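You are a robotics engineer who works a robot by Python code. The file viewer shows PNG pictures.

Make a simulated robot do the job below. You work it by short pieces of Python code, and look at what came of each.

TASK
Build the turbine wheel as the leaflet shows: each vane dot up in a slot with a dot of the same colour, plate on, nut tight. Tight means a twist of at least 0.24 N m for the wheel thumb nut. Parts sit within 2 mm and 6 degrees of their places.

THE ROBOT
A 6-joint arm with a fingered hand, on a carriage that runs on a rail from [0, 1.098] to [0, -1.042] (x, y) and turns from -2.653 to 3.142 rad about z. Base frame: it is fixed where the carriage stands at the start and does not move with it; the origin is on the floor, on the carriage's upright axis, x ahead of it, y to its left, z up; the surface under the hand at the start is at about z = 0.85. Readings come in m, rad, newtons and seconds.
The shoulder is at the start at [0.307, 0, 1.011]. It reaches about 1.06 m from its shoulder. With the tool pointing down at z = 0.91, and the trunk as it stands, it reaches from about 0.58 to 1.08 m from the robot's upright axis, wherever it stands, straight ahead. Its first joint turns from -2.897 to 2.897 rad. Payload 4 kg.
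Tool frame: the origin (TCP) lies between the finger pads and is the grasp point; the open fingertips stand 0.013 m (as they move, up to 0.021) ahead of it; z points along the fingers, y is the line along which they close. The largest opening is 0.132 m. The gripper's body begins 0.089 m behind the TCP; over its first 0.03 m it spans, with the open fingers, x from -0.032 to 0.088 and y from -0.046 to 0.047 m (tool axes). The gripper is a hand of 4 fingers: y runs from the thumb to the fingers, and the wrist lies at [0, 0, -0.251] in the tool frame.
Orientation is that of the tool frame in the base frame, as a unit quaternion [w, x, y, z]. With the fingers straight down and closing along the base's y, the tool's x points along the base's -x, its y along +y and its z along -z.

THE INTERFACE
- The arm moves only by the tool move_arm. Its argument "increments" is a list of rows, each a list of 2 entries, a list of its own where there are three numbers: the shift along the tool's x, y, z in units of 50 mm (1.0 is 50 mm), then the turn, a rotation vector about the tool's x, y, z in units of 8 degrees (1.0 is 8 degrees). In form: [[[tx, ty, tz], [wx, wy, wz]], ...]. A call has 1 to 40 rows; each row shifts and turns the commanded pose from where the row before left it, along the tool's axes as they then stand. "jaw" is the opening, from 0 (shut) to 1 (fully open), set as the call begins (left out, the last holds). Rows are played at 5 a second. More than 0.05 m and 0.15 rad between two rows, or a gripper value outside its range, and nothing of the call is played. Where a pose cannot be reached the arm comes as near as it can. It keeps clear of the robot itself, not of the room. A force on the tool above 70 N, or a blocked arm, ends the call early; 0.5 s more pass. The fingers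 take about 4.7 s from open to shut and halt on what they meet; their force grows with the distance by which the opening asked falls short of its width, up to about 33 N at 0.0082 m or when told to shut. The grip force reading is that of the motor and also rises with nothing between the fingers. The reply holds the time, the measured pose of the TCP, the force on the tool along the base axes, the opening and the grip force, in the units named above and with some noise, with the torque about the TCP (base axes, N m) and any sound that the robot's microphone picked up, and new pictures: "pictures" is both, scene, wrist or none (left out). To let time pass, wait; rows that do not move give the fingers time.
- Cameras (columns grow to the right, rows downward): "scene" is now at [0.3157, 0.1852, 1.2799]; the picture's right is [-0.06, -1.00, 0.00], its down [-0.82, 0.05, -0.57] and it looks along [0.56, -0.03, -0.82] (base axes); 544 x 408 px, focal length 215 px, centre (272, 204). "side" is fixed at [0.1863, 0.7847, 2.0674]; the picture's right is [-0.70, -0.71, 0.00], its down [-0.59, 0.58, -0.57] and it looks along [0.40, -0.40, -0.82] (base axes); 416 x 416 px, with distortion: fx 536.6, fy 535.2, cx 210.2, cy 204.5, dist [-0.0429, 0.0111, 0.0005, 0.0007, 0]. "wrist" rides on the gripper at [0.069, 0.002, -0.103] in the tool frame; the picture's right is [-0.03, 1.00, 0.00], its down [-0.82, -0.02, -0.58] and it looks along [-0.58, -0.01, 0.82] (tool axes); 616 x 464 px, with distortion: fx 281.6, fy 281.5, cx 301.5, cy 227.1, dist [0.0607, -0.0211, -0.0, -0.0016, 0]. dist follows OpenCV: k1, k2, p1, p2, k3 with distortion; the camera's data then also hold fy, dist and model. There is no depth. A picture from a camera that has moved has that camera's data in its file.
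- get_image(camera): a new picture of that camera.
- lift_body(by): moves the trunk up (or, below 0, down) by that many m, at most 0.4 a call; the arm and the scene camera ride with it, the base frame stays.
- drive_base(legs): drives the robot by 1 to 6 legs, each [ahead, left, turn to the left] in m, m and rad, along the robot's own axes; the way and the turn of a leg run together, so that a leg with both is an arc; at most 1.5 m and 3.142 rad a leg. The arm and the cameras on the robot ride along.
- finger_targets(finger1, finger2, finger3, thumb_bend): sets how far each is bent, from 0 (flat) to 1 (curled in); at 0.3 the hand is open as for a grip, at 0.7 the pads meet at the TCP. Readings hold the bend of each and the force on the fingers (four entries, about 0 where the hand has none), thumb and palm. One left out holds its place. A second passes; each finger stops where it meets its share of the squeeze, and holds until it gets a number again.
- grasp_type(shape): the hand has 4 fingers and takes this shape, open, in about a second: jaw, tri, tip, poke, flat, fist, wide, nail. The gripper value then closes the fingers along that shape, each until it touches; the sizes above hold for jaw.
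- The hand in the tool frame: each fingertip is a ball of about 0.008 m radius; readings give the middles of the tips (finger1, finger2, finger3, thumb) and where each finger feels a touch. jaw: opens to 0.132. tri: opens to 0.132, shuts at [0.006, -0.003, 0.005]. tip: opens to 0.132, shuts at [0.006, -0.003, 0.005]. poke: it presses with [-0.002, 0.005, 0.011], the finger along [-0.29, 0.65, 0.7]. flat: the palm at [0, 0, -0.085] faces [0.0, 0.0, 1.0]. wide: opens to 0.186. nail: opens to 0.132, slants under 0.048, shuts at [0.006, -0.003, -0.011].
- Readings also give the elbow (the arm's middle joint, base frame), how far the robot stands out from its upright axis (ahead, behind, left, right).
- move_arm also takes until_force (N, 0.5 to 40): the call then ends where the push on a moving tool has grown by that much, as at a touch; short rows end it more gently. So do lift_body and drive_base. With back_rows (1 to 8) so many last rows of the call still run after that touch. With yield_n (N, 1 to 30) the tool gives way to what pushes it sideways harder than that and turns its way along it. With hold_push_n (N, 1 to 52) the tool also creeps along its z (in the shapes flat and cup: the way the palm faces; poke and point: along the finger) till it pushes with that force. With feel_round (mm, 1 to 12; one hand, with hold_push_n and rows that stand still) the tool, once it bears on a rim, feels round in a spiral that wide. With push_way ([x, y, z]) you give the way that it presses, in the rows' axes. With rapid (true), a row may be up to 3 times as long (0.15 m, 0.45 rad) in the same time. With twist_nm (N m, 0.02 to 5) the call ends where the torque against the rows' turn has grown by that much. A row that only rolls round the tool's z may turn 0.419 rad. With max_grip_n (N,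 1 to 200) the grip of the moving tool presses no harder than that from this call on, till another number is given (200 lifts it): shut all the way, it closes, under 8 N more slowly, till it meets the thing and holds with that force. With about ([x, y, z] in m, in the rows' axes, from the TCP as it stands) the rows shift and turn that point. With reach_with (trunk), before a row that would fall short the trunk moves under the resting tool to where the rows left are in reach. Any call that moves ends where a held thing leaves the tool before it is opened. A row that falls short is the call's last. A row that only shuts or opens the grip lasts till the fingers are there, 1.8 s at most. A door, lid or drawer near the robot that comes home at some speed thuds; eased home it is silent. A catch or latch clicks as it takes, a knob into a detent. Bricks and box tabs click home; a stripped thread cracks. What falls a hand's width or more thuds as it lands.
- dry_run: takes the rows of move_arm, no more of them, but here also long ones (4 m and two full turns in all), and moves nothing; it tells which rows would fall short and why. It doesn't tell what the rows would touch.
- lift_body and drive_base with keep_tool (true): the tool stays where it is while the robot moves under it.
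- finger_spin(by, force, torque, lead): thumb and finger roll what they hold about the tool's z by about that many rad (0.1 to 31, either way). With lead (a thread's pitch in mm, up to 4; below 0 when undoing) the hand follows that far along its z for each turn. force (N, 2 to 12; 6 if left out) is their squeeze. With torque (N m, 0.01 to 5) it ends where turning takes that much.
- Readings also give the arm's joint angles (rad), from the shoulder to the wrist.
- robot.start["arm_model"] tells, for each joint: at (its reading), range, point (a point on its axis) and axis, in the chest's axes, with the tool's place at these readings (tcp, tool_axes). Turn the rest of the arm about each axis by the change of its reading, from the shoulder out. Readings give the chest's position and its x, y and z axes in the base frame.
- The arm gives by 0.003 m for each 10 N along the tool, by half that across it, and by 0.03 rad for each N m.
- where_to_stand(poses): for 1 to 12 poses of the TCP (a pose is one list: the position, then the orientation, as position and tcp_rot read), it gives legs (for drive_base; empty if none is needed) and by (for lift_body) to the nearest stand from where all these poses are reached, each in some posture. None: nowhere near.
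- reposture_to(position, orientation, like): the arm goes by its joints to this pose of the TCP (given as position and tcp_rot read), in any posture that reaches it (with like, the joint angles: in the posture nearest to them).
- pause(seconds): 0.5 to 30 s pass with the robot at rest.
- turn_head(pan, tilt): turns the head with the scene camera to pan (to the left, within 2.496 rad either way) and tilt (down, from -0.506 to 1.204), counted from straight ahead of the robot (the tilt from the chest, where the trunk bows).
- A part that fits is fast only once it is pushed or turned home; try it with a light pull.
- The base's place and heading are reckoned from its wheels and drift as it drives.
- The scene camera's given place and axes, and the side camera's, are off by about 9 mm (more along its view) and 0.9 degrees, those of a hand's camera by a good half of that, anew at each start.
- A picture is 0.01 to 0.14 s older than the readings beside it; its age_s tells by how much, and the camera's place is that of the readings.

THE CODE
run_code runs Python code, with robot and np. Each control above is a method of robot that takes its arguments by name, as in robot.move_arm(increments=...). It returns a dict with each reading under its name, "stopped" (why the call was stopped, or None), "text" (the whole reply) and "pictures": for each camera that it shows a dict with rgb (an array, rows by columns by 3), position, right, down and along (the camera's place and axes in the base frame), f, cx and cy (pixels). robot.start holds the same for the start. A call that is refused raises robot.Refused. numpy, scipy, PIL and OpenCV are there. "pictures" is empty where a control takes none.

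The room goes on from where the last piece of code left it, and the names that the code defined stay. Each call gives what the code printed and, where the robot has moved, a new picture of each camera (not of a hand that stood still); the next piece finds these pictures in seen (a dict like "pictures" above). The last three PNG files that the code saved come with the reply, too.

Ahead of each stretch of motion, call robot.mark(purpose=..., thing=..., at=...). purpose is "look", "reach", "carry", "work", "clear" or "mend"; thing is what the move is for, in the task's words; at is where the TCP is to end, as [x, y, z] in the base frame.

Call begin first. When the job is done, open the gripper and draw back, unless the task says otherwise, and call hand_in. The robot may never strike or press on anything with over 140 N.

Request:
begin()

```text
The code runs in /workdir/runs/start0.
clock: 0.0
position: [0.616, -0.0968, 1.2209]
tcp_rot: [0.0, 0.0, 1.0, 0.0]
contact_force: [0.6, -1.1, -0.8]
ft_torque: [0.0, -0.01, -0.03]
opening: 0.1321
grip_force: 0.1
shape: jaw
bend: [0.3, 0.3, 0.3, 0.3]
finger forces: [0.1, 0.0, 0.1, 0.1, 0.1, 0.1]
fingertips: [[0.0182, 0.0732, 0.0048], [-0.0177, 0.0743, 0.0046], [-0.0183, -0.0737, 0.0049], [0.0184, -0.0741, 0.0052]]
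joint angles: [0.305, -0.216, 0.0, 1.792, 0.0, 1.566, -1.876]
elbow: [0.2572, 0.0164, 1.4346]
trunk travel left (down, up): [-0.325, 0.303]
robot x, y, heading: [-0.0011, 0.0008, 0.0]
stands out: [0.665, 0.3, 1.328, 1.272]
chest position: [0.3063, 0.0015, 1.0111]
chest axes: [[1.0, 0.0, 0.0], [0.0, 1.0, 0.0], [0.0, 0.0, 1.0]]
head pan, tilt: [-0.061, 0.97]
at 0 s; pictures: scene, wrist, side
```

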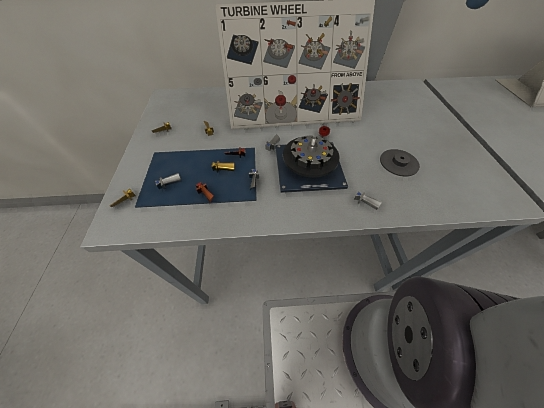

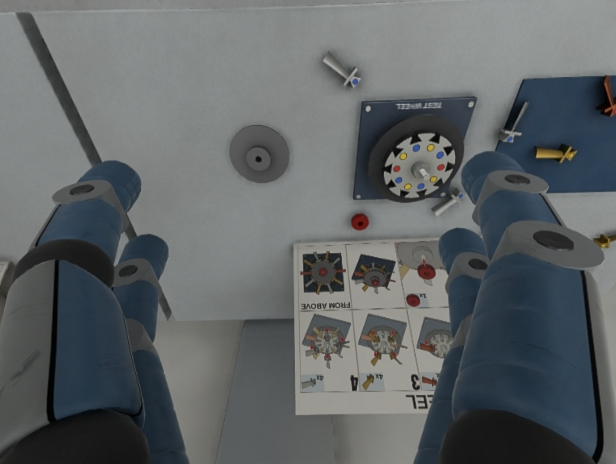

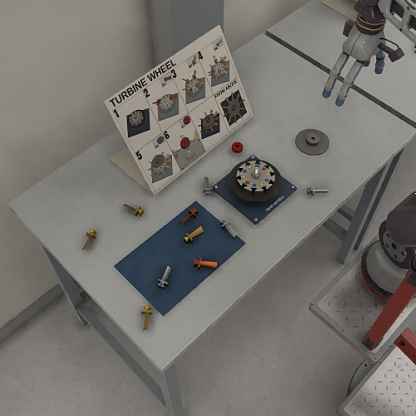

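```python
import cv2, os
from PIL import Image
print(robot.start.keys())
print(robot.start['arm_model'])
for k,v in robot.start['pictures'].items():
    print(k,{a:b for a,b in v.items() if a!='rgb'})
def crop(img,box,s,name):
    x0,y0,x1,y1=box
    c=img[y0:y1,x0:x1]
    c=cv2.resize(c,None,fx=s,fy=s,interpolation=cv2.INTER_CUBIC)
    Image.fromarray(np.clip(c,0,255).astype(np.uint8)).save(name)
def avg(cam,n=12):
    ims=[]
    for i in range(n):
        r=robot.get_image(camera=cam)
        p=r['pictures'][cam]
        ims.append(p['rgb'].astype(np.float32))
    p=dict(p); p['rgb']=np.mean(ims,0)
    return p
S=avg('scene');W=avg('wrist');D=avg('side')
crop(S['rgb'],(200,0,400,140),6,'a.png')
crop(W['rgb'][::-1,::-1],(120,40,340,240),5,'b.png')
crop(D['rgb'],(90,15,270,200),6,'c.png')
print(robot.get_image(camera='scene')['text'])
```

```text
dict_keys(['stopped', 'text', 'clock', 'position', 'tcp_rot', 'contact_force', 'ft_torque', 'opening', 'grip_force', 'shape', 'bend', 'finger forces', 'fingertips', 'joint angles', 'elbow', 'trunk travel left (down, up)', 'robot x, y, heading', 'stands out', 'chest position', 'chest axes', 'head pan, tilt', 'pictures', 'arm_model'])
{'at': [0.30561, -0.21729, 0.0, 1.79245, 0.0, 1.56626, -1.8764], 'range': [[-2.86234, 2.86234], [-1.46608, 2.05949], [0.0, 0.0], [0.03491, 2.56563], [-2.86234, 2.86234], [-2.00713, 2.00713], [-3.00197, 3.00197]], 'point': [[0.0, 0.0, -0.1625], [0.0, 0.0, 0.0], [-0.0261, 0.0082, 0.1242], [-0.0498, 0.0157, 0.4227], [0.0651, -0.0205, 0.4622], [0.3089, -0.0975, 0.461], [0.3089, -0.0975, 0.391]], 'axis': [[0.0, 0.0, -1.0], [0.3009, 0.9537, 0.0], [0.0, 0.0, 0.0], [0.3009, 0.9537, 0.0], [0.9536, -0.3009, -0.0045], [0.3009, 0.9537, -0.0001], [0.0, -0.0001, -1.0]], 'slides': [False, False, False, False, False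, False, False], 'tcp': [0.3089, -0.0975, 0.2097], 'tool_axes': [[-1.0, 0.0, 0.0], [0.0, 1.0, -0.0001], [0.0, -0.0001, -1.0]]}
scene {'position': array([0.3157, 0.1852, 1.2799]), 'right': array([-0.0607, -0.9982,  0.    ]), 'down': array([-0.8234,  0.0501, -0.5652]), 'along': array([ 0.5642, -0.0343, -0.8249]), 'f': 214.9, 'cx': 272.0, 'cy': 204.0, 'age_s': 0.019}
wrist {'position': array([ 0.5468, -0.0954,  1.3243]), 'right': array([ 2.510e-02,  9.997e-01, -6.000e-04]), 'down': array([ 0.8165, -0.0202,  0.5769]), 'along': array([ 0.5767, -0.015 , -0.8168]), 'f': 281.6, 'cx': 301.5, 'cy': 227.1, 'fy': 281.5, 'dist': array([ 0.0607, -0.0211, -0.    , -0.0016,  0.    ]), 'model': 'radial', 'age_s': 0.04}
side {'position': array([0.1863, 0.7847, 2.0674]), 'right': array([-0.7004, -0.7138,  0.    ]), 'down': array([-0.5881,  0.5771, -0.5666]), 'along': array([ 0.4044, -0.3968, -0.824 ]), 'f': 536.6, 'cx': 210.2, 'cy': 204.5, 'fy': 535.2, 'dist': array([-0.0429,  0.0111,  0.0005,  0.0007,  0.    ]), 'model': 'radial', 'age_s': 0.124}
taken
at 0 s; pictures: a.png, b.png, c.png
```

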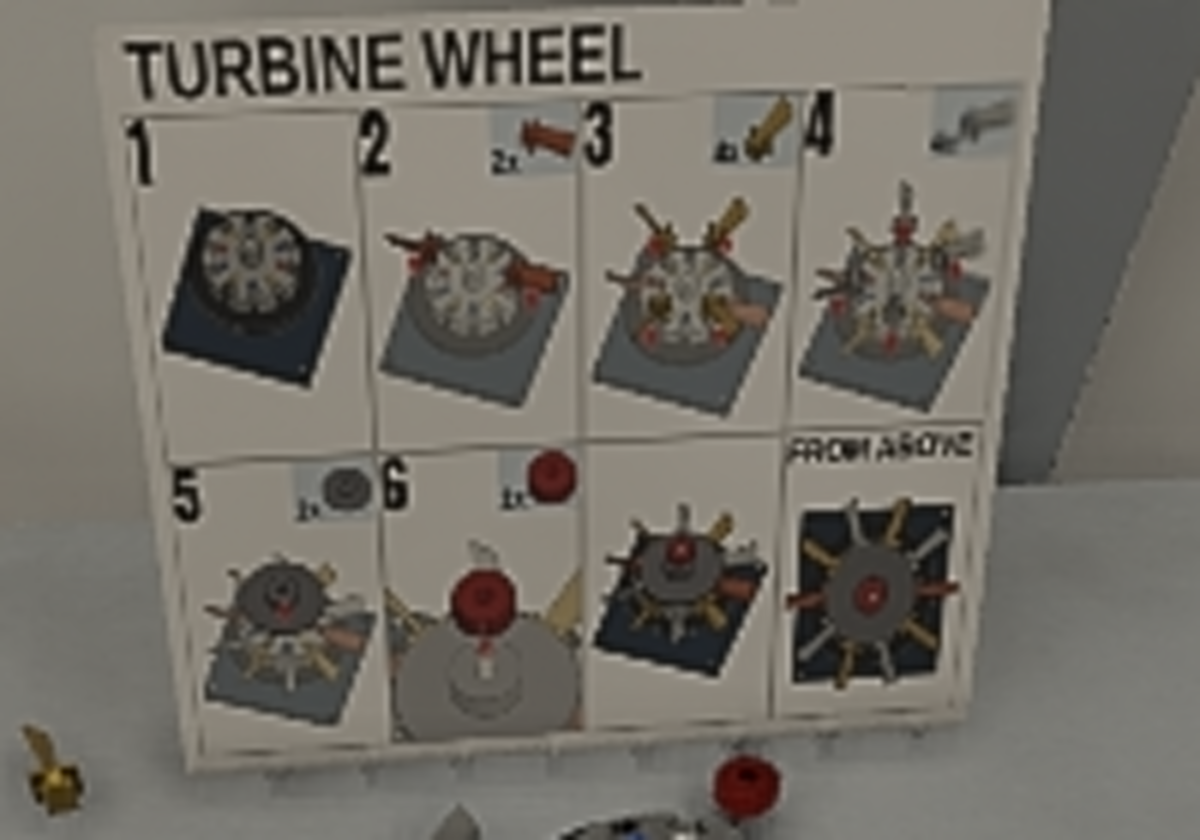

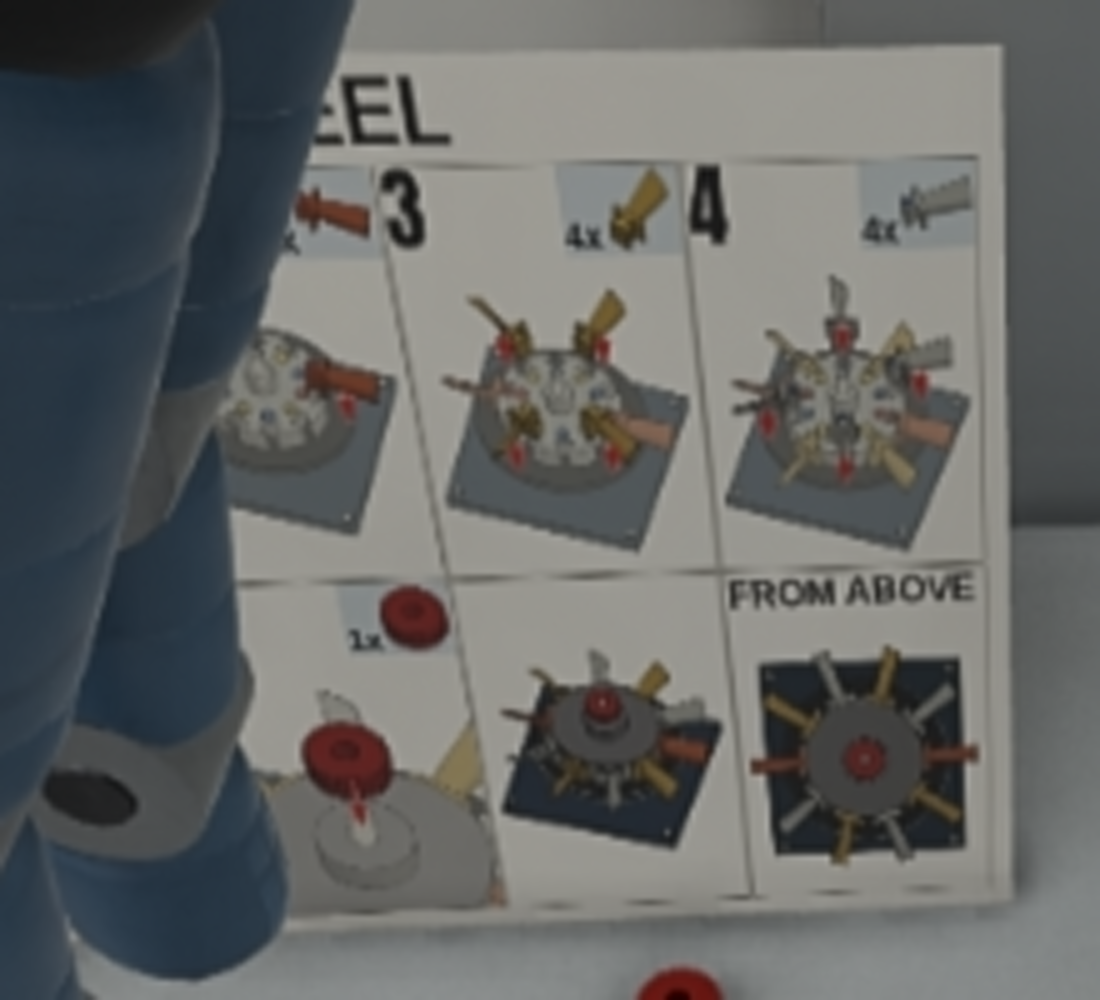

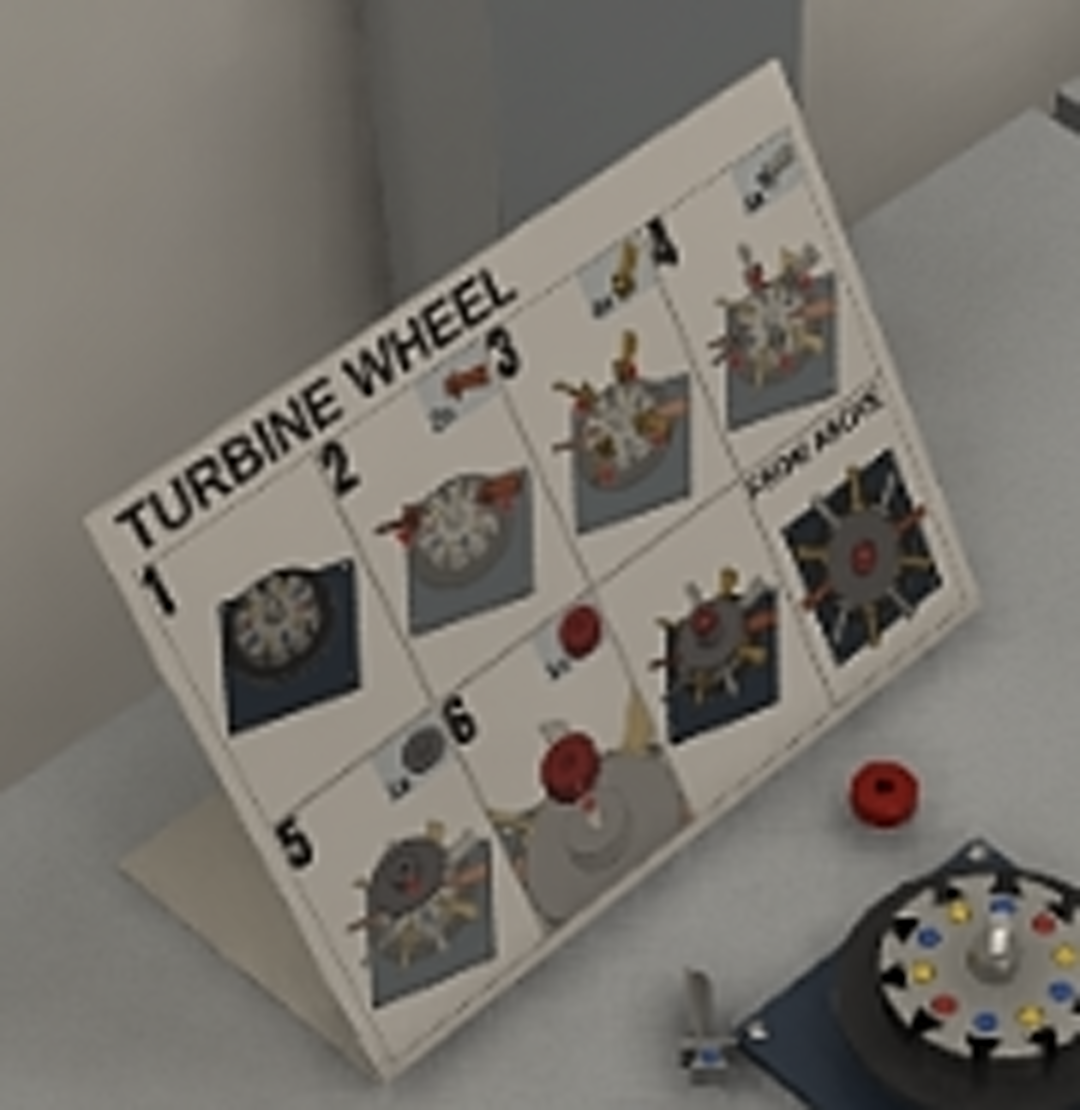

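```python
crop(S['rgb']*1.4,(100,110,280,220),7,'a.png')
crop(W['rgb']*1.4,(310,40,616,260),4.5,'b.png')
crop(D['rgb']*1.4,(70,140,340,340),5,'c.png')
```

```text
at 0 s; pictures: a.png, b.png, c.png
```

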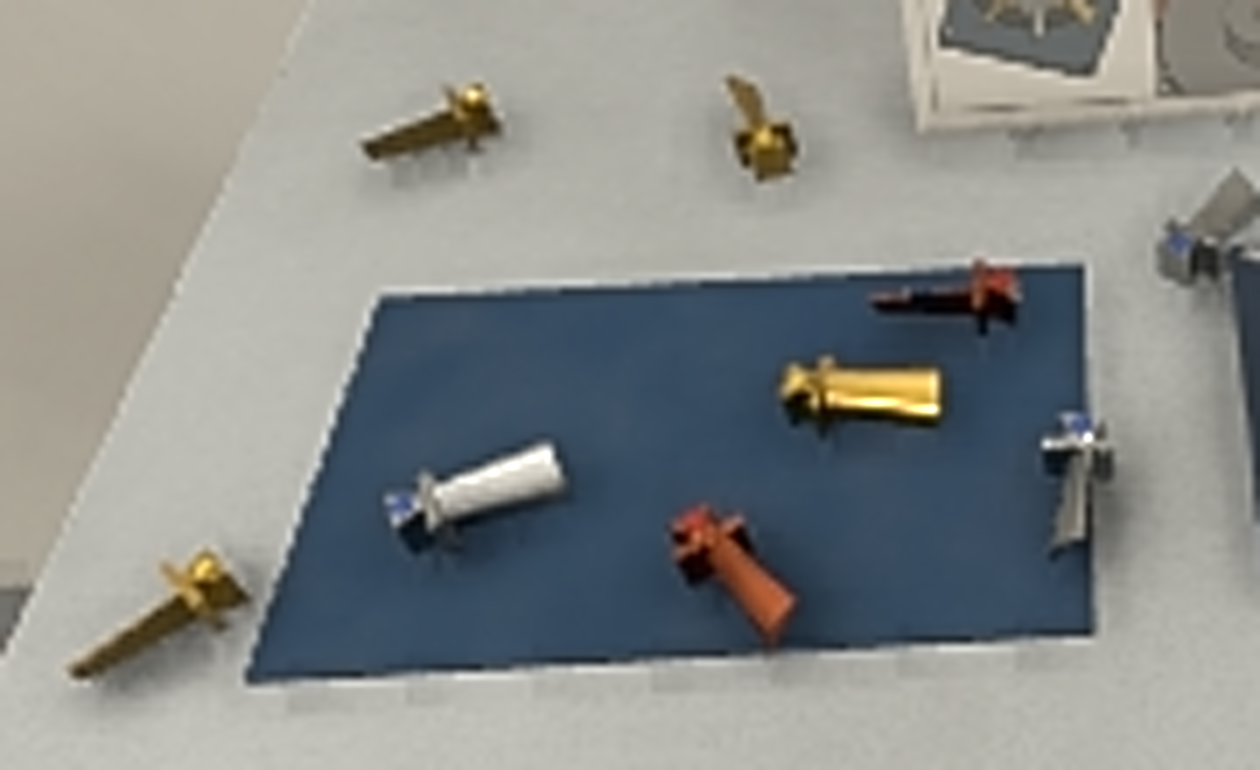

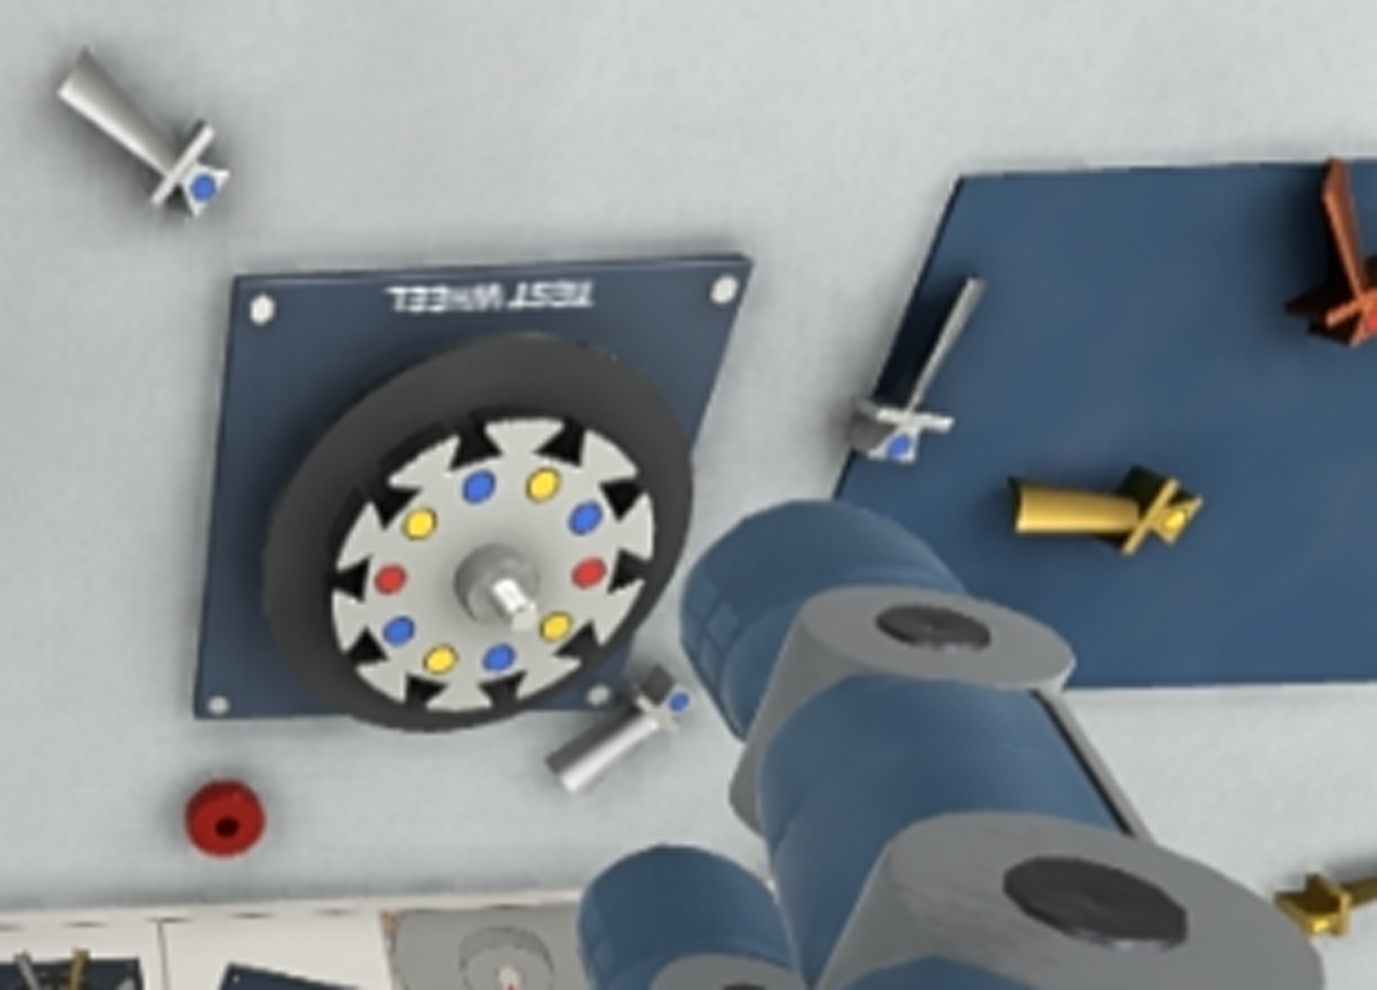

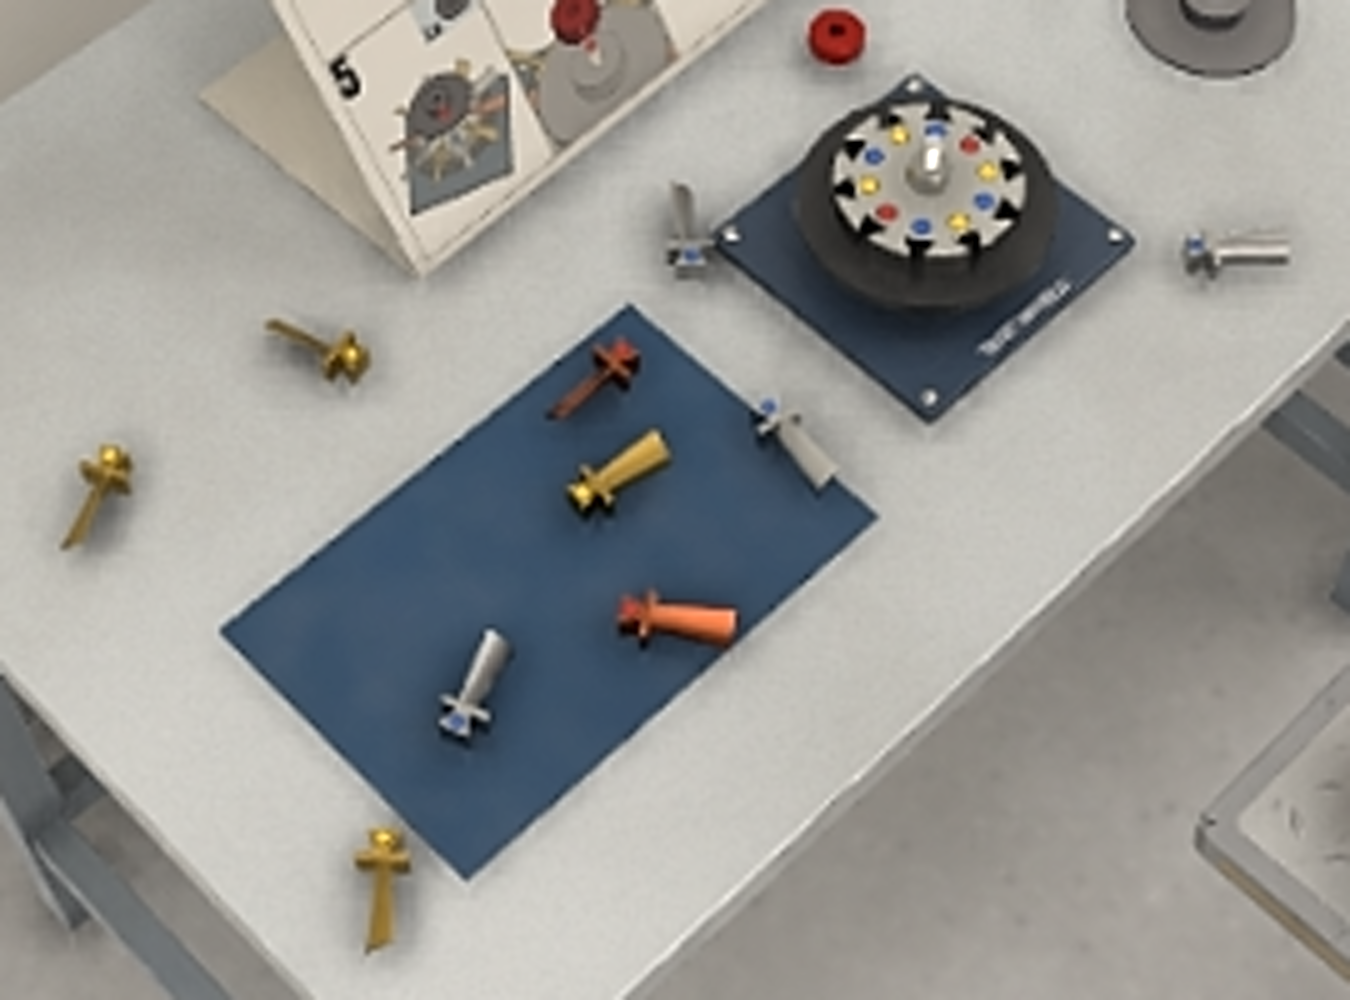

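```python
from scipy.spatial.transform import Rotation as Rot
from scipy.optimize import least_squares
np.set_printoptions(precision=4,suppress=True,linewidth=160)
class Cam:
    def __init__(s,p):
        s.pos=np.array(p['position'],float)
        R=np.array([p['right'],p['down'],p['along']],float).T
        u,_,vt=np.linalg.svd(R); s.R=u@vt
        s.K=np.array([[p['f'],0,p['cx']],[0,p.get('fy',p['f']),p['cy']],[0,0,1.]])
        s.dist=np.array(p.get('dist',np.zeros(5)),float)
        s.rgb=p['rgb']
    def copy(s):
        import copy; return copy.copy(s)
    def adj(s,d):
        c=s.copy(); c.pos=s.pos+s.R@d[:3]; c.R=s.R@Rot.from_rotvec(d[3:6]).as_matrix(); return c
    def proj(s,P):
        P=np.atleast_2d(P); q=(P-s.pos)@s.R
        x=q[:,0]/q[:,2]; y=q[:,1]/q[:,2]; k1,k2,p1,p2,k3=s.dist
        r2=x*x+y*y; f=1+k1*r2+k2*r2**2+k3*r2**3
        xd=x*f+2*p1*x*y+p2*(r2+2*x*x); yd=y*f+p1*(r2+2*y*y)+2*p2*x*y
        return np.c_[s.K[0,0]*xd+s.K[0,2],s.K[1,1]*yd+s.K[1,2]]
    def ray(s,uv):
        uv=np.atleast_2d(np.array(uv,float))
        n=cv2.undistortPointsIter(uv.reshape(-1,1,2),s.K,s.dist,None,None,(3,50,1e-10)).reshape(-1,2)
        d=np.c_[n,np.ones(len(n))]@s.R.T
        return d/np.linalg.norm(d,axis=1)[:,None]
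    def onz(s,uv,z):
        d=s.ray(uv); t=(z-s.pos[2])/d[:,2]; return s.pos+d*t[:,None]
def tri(obs):
    A=np.zeros((3,3));b=np.zeros(3)
    for c,uv in obs:
        d=c.ray(uv)[0]; M=np.eye(3)-np.outer(d,d); A+=M; b+=M@c.pos
    return np.linalg.solve(A,b)
def gcrop(img,box,s,name,gain=1.4,step=10,pts=None,lines=None,ret=False):
    x0,y0,x1,y1=[int(v) for v in box]
    x0=max(x0,0);y0=max(y0,0);x1=min(x1,img.shape[1]);y1=min(y1,img.shape[0])
    c=cv2.resize(np.asarray(img[y0:y1,x0:x1],np.float32)*gain,None,fx=s,fy=s,interpolation=cv2.INTER_CUBIC)
    c=np.ascontiguousarray(np.clip(c,0,255).astype(np.uint8))
    T=lambda u,v:((u-x0+.5)*s-.5,(v-y0+.5)*s-.5)
    if step:
        for u in range((x0//step+1)*step,x1,step):
            X=int(round(T(u,0)[0])); cv2.line(c,(X,0),(X,8),(255,0,255),1); cv2.putText(c,str(u),(X-12,20),0,.4,(255,0,255),1)
            for v in range((y0//step+1)*step,y1,step):
                cv2.circle(c,(X,int(round(T(0,v)[1]))),1,(255,0,255),-1)
        for v in range((y0//step+1)*step,y1,step):
            Y=int(round(T(0,v)[1])); cv2.line(c,(0,Y),(8,Y),(255,0,255),1); cv2.putText(c,str(v),(10,Y+4),0,.4,(255,0,255),1)
    if pts is not None:
        for u,v in pts:
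            X,Y=T(u,v); cv2.drawMarker(c,(int(round(X)),int(round(Y))),(0,255,0),cv2.MARKER_CROSS,9,1)
    if lines is not None:
        for L in lines:
            q=np.array([T(u,v) for u,v in L]); cv2.polylines(c,[np.round(q*16).astype(np.int32)],False,(0,255,0),1,cv2.LINE_AA,4)
    if name: Image.fromarray(c).save(name)
    if ret: return c
cS,cW,cD=Cam(S),Cam(W),Cam(D)
gcrop(S['rgb'],(260,115,430,215),8,'a.png')
gcrop(W['rgb'],(340,85,490,235),8,'b.png')
gcrop(D['rgb'],(195,120,340,230),9,'c.png')
```

```text
at 0 s; pictures: a.png, b.png, c.png
```

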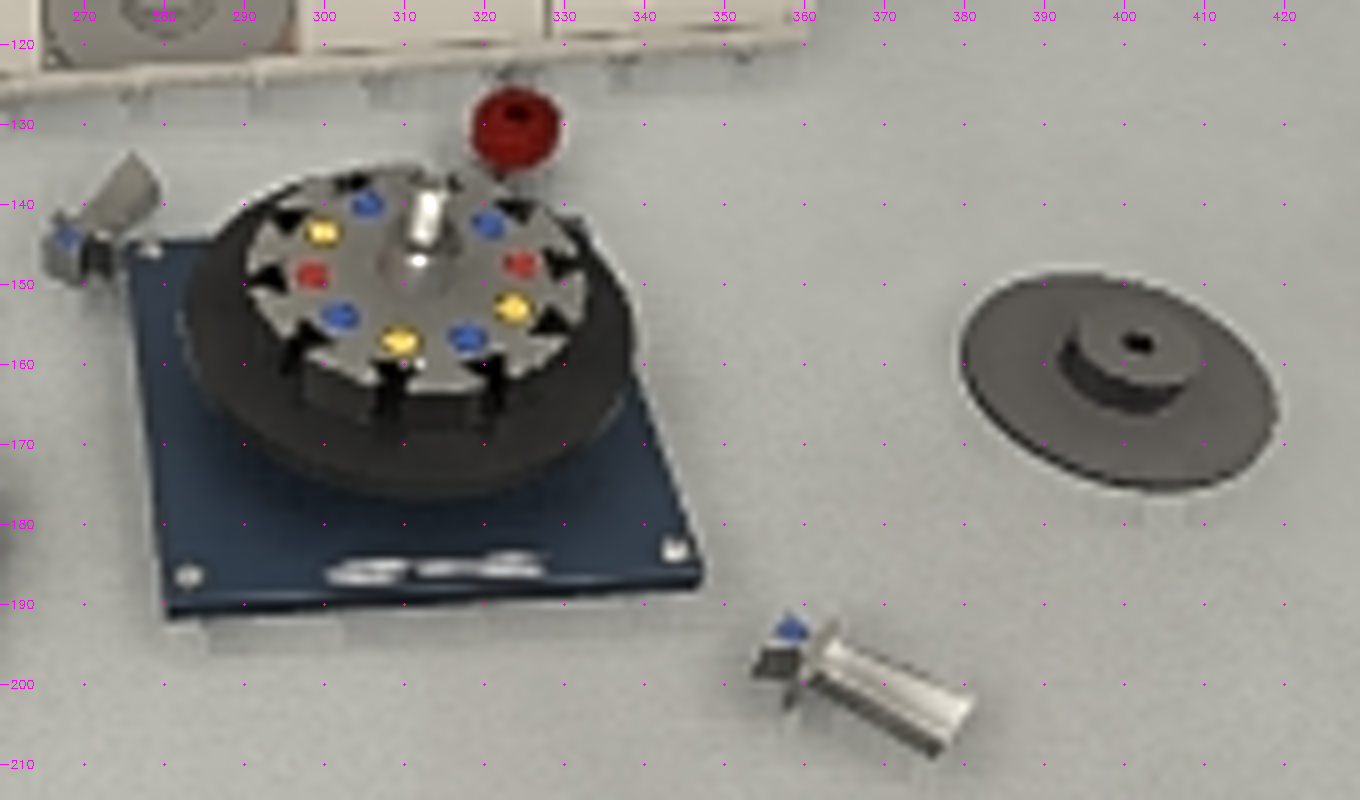

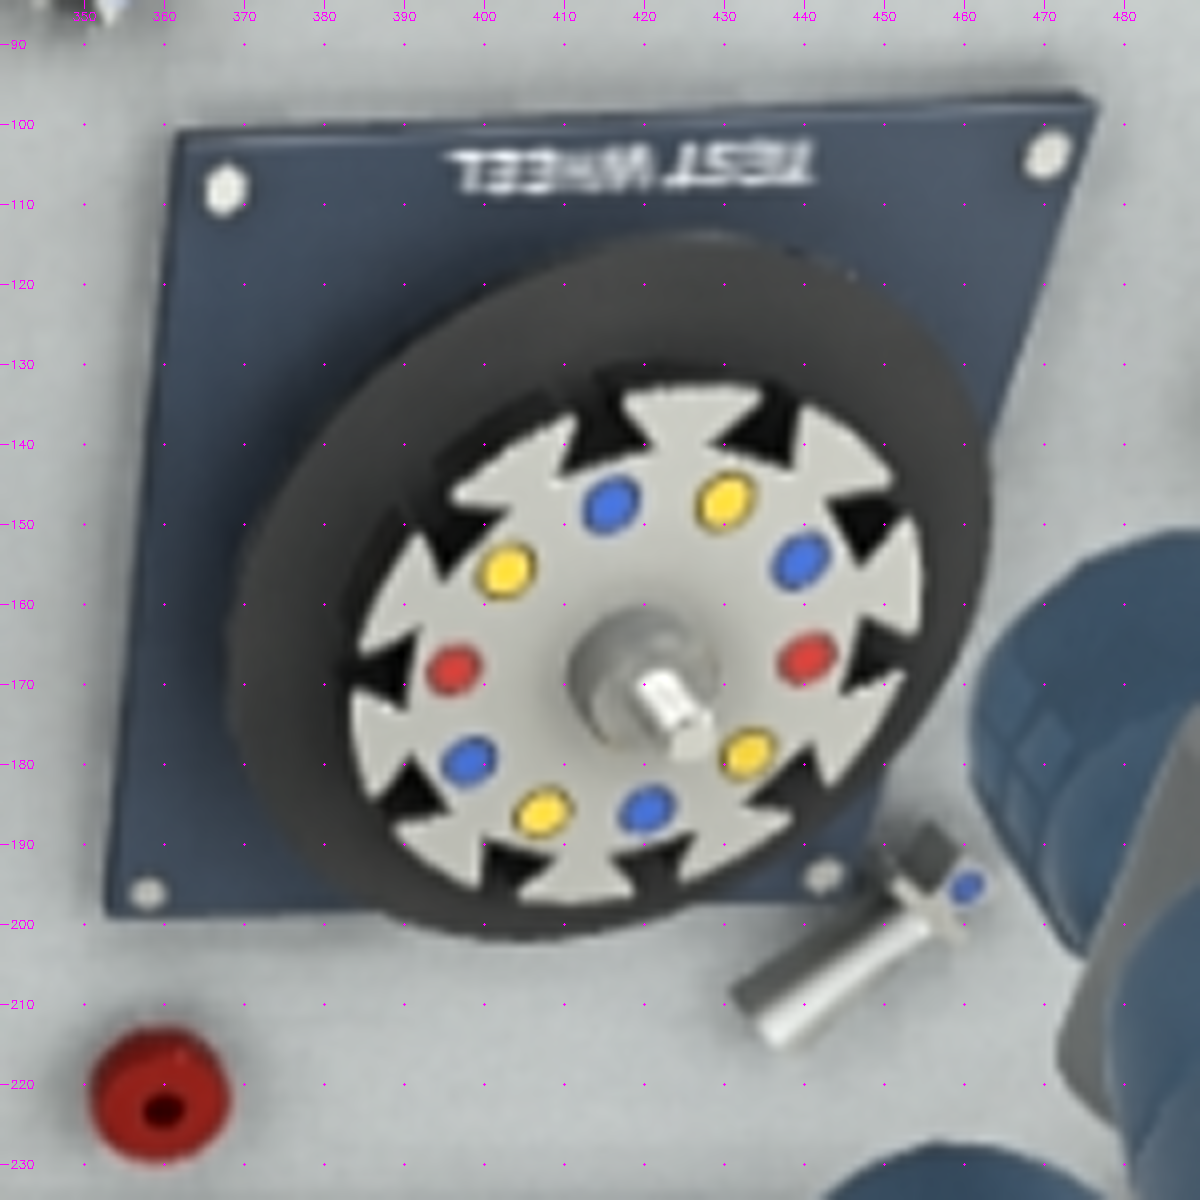

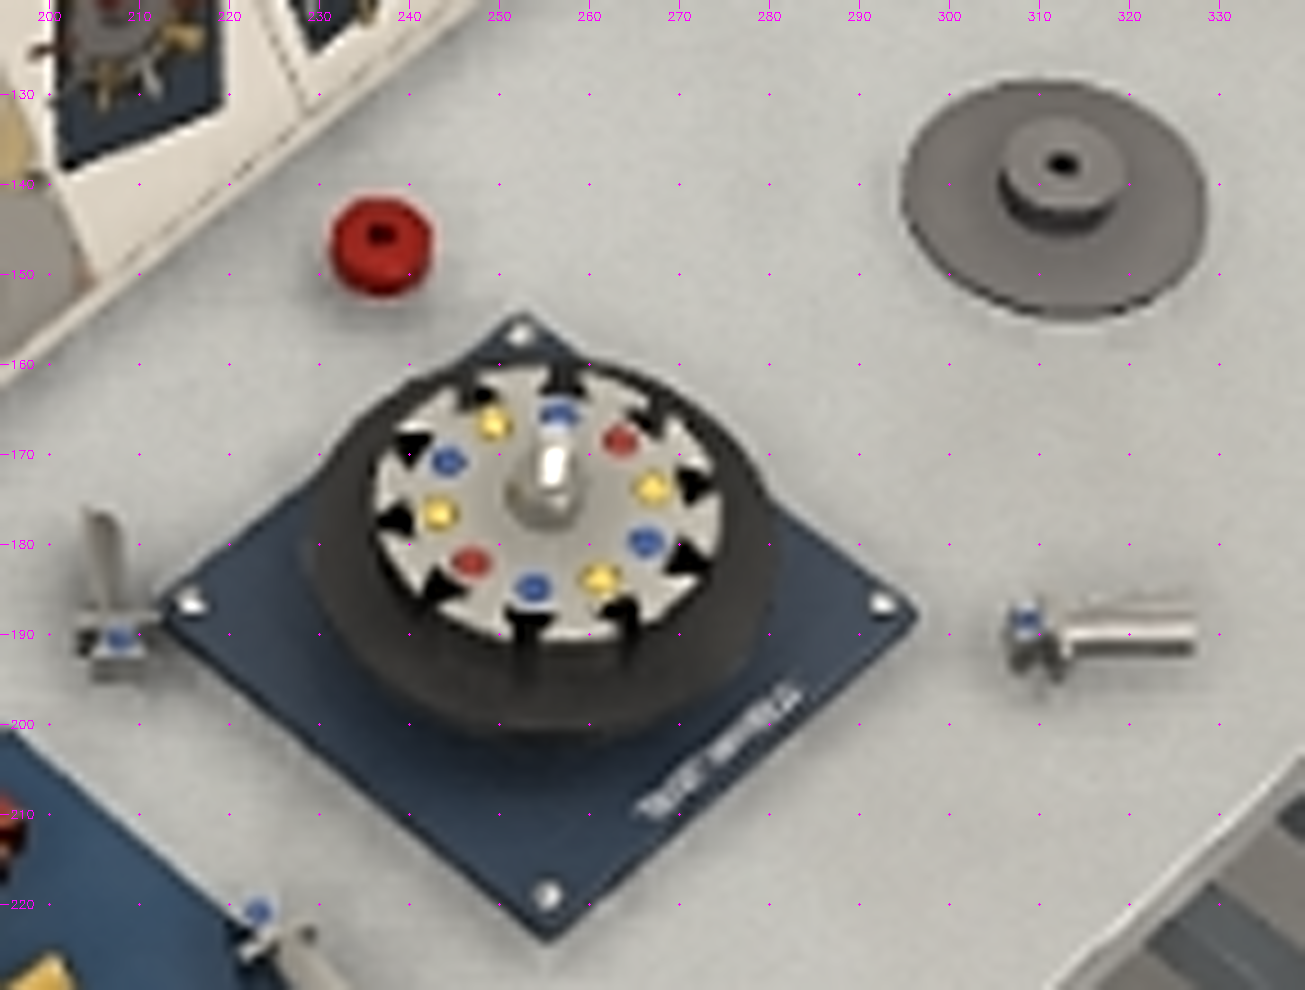

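```python
def fc(box,s): return lambda X,Y:(box[0]+(X+.5)/s-.5,box[1]+(Y+.5)/s-.5)
fS=fc((260,115),8); fW=fc((340,85),8); fD=fc((195,120),9)
gS=fc((100,110),7); gW=fc((310,40),4.5); gD=fc((70,140),5)
O={'S':{},'W':{},'D':{}}
O['S'].update(d0=fS(521,264),d1=fS(488,224),d3=fS(367,204),d4=fS(323,231),d5=fS(312,275),d6=fS(340,316),d7=fS(401,341),d8=fS(468,338),d9=fS(513,308),
  s0=fS(189,575),s1=fS(675,549),s3=fS(151,249),ph=fS(1138,343),nh=fS(517,113),b0=fS(791,628),b1=fS(66,237),
  b2=gS(1077,426),b3=gS(401,504),m0=gS(246,683),m1=gS(1096,633),m2=gS(1085,264),m3=gS(379,297))
O['W'].update(d0=fW(454,670),d1=fW(468,761),d2=fW(542,812),d3=fW(647,810),d4=fW(747,754),d5=fW(806,659),d6=fW(801,561),d7=fW(725,501),d8=fW(611,505),d9=fW(506,571),
  s0=fW(1046,155),s1=fW(226,189),s2=fW(148,892),s3=fW(823,875),nh=fW(164,1110),b1=fW(966,886),b0=gW(203,187),b2=gW(900,445),m1=gW(960,177),ph=(258.5,159.3))
O['D'].update(d0=fD(621,440),d1=fD(559,413),d2=fD(493,424),d3=fD(448,461),d4=fD(439,513),d5=fD(471,563),d6=fD(534,588),d7=fD(601,579),d8=fD(646,541),d9=fD(653,488),
  s0=fD(548,895),s1=fD(882,603),s2=fD(520,334),s3=fD(191,602),nh=fD(382,234),ph=fD(1062,164),b0=fD(1026,620),b1=fD(119,639),b2=fD(258,912),b3=gD(457,721),
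  m0=gD(468,881),m1=gD(879,516),m2=gD(630,303),m3=gD(219,631))
C0={'S':cS,'W':cW,'D':cD}
names=sorted({n for c in O for n in O[c]})
P0={n:tri([(C0[c],O[c][n]) for c in O if n in O[c]]) for n in names}
def res(x):
    r=[]
    P={n:x[18+3*i:21+3*i] for i,n in enumerate(names)}
    for j,c in enumerate('SWD'):
        d=x[6*j:6*j+6]; cam=C0[c].adj(d); k=.55 if c=='W' else 1
        r+=list(d[:3]/(.006*k))+list(d[3:]/(.01*k))
        for n,uv in O[c].items(): r+=list((cam.proj(P[n])[0]-uv)/.25)
    for grp in ('d','s','m'):
        z=np.array([P[n][2] for n in names if n[0]==grp]); r+=list((z-z.mean())/.0002)
    return np.array(r)
x0=np.r_[np.zeros(18),np.concatenate([P0[n] for n in names])]
sol=least_squares(res,x0)
print(sol.cost,sol.x[:18].reshape(3,6))
P1={n:sol.x[18+3*i:21+3*i] for i,n in enumerate(names)}
for n in names: print(n,P0[n],P1[n])
C1={c:C0[c].adj(sol.x[6*j:6*j+6]) for j,c in enumerate('SWD')}
ctr=np.mean([P1['d%d'%i] for i in range(10)],0); print(ctr)
for i in range(10):
    d=P1['d%d'%i]-ctr; print(i,np.hypot(*d[:2]),np.degrees(np.arctan2(d[1],d[0])))
```

```text
15.443876296939813 [[-0.0128 -0.0015  0.0012 -0.0003 -0.0016  0.005 ]
 [-0.0025 -0.0004 -0.0001 -0.0017 -0.0011 -0.0027]
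 [ 0.004  -0.0023  0.0009 -0.004   0.0017 -0.0023]]
b0 [ 0.6136 -0.0259  0.878 ] [ 0.614  -0.0249  0.8725]
b1 [0.8056 0.1771 0.872 ] [0.8031 0.1799 0.8721]
b2 [0.7042 0.2189 0.8755] [0.7018 0.2219 0.8758]
b3 [0.6934 0.458  0.8577] [0.6795 0.4599 0.8765]
d0 [0.7277 0.0393 0.9198] [0.7274 0.0418 0.9173]
d1 [0.7475 0.0454 0.9193] [0.7468 0.048  0.9173]
d2 [0.7615 0.0679 0.9183] [0.7583 0.0646 0.9173]
d3 [0.7595 0.0822 0.9188] [0.7584 0.085  0.9173]
d4 [0.7478 0.0983 0.9188] [0.7466 0.1013 0.9173]
d5 [0.7285 0.1045 0.9182] [0.7271 0.1075 0.9173]
d6 [0.7088 0.0984 0.919 ] [0.7078 0.1014 0.9173]
d7 [0.6967 0.0819 0.9194] [0.696  0.0848 0.9173]
d8 [0.6967 0.0618 0.9195] [0.6961 0.0645 0.9173]
d9 [0.7086 0.0456 0.9195] [0.7081 0.0481 0.9173]
m0 [0.6325 0.5063 0.837 ] [0.6205 0.5067 0.8567]
m1 [0.6242 0.2158 0.8567] [0.6222 0.219  0.8567]
m2 [0.832  0.2083 0.8345] [0.8111 0.2188 0.8567]
m3 [0.8258 0.5067 0.8399] [0.81   0.5079 0.8567]
nh [0.86   0.0045 0.8755] [0.8589 0.007  0.8739]
ph [ 0.7228 -0.1747  0.8796] [ 0.7251 -0.1754  0.8733]
s0 [0.6526 0.1476 0.8673] [0.6511 0.1506 0.8662]
s1 [ 0.6511 -0.0028  0.8715] [ 0.6516 -0.0011  0.8663]
s2 [0.8067 0.0024 0.8664] [ 0.8031 -0.0007  0.8662]
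s3 [0.8039 0.1475 0.8664] [0.802  0.1506 0.8663]
[0.7273 0.0747 0.9173]
0 0.03289172926719925 -89.83150084717475
1 0.03307189788160285 -53.81377016031759
2 0.03265018158735428 -18.045639499101352
3 0.03278456395575003 18.37667814000498
4 0.03290769909760534 53.96229283873719
5 0.03279754841917631 90.19453373154674
6 0.03302400423362062 126.08615141508113
7 0.03282386817730444 162.14653127350468
8 0.03278362923701663 -161.88643770565014
9 0.03279386404640633 -125.78292559082483
at 0 s; pictures: none, as the robot has not moved
```

```python
def rect(cam,c,z,half,ppm,name=None,gain=1.4,ang=0,grid=5,lines=None):
    # picture: up = +x' , left = +y'
    n=int(2*half*1000*ppm); a=(np.arange(n)-n/2+.5)/ppm/1000
    U,V=np.meshgrid(a,a); X=-V;Y=-U
    ca,sa=np.cos(ang),np.sin(ang)
    P=np.c_[(c[0]+ca*X-sa*Y).ravel(),(c[1]+sa*X+ca*Y).ravel(),np.full(n*n,z)]
    uv=cam.proj(P).astype(np.float32)
    im=cv2.remap(np.asarray(cam.rgb,np.float32),uv[:,0].reshape(n,n),uv[:,1].reshape(n,n),cv2.INTER_CUBIC)
    im=np.ascontiguousarray(np.clip(im*gain,0,255).astype(np.uint8))
    if grid:
        m=int(half*1000//grid)
        for i in range(-m,m+1):
            for j in range(-m,m+1):
                cv2.circle(im,(int(n/2+i*grid*ppm),int(n/2+j*grid*ppm)),2 if (i==0 or j==0) else 1,(255,0,255),-1)
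    if lines is not None:
        for L in lines:
            L=np.array(L); d=L[:,:2]-np.array(c[:2]); x=ca*d[:,0]+sa*d[:,1]; y=-sa*d[:,0]+ca*d[:,1]
            q=np.c_[n/2-.5-y*1000*ppm,n/2-.5-x*1000*ppm]
            cv2.polylines(im,[np.round(q*16).astype(np.int32)],False,(0,255,0),1,cv2.LINE_AA,4)
    if name: Image.fromarray(im).save(name)
    return im
rect(C1['W'],ctr,ctr[2],.06,10,'a.png');
def tile(ims,nc,name):
    h=max(i.shape[0] for i in ims);w=max(i.shape[1] for i in ims);nr=-(-len(ims)//nc)
    T=np.zeros((h*nr,w*nc,3),np.uint8)
    for k,i in enumerate(ims): T[(k//nc)*h:(k//nc)*h+i.shape[0],(k%nc)*w:(k%nc)*w+i.shape[1]]=i
    Image.fromarray(T).save(name)
tile([gcrop(W['rgb'],b,12,None,ret=True) for b in [(315,45,370,95),(488,97,543,147),(528,130,583,180),(422,178,477,228)]],2,'b.png')
tile([rect(C1['W'],P1['b0']+[-.015,-.015,0],P1['b0'][2],.045,8),rect(C1['W'],P1['b2']+[-.02,0,0],P1['b2'][2],.045,8)],2,'c.png')
```

```text
at 0 s; pictures: a.png, b.png, c.png
```

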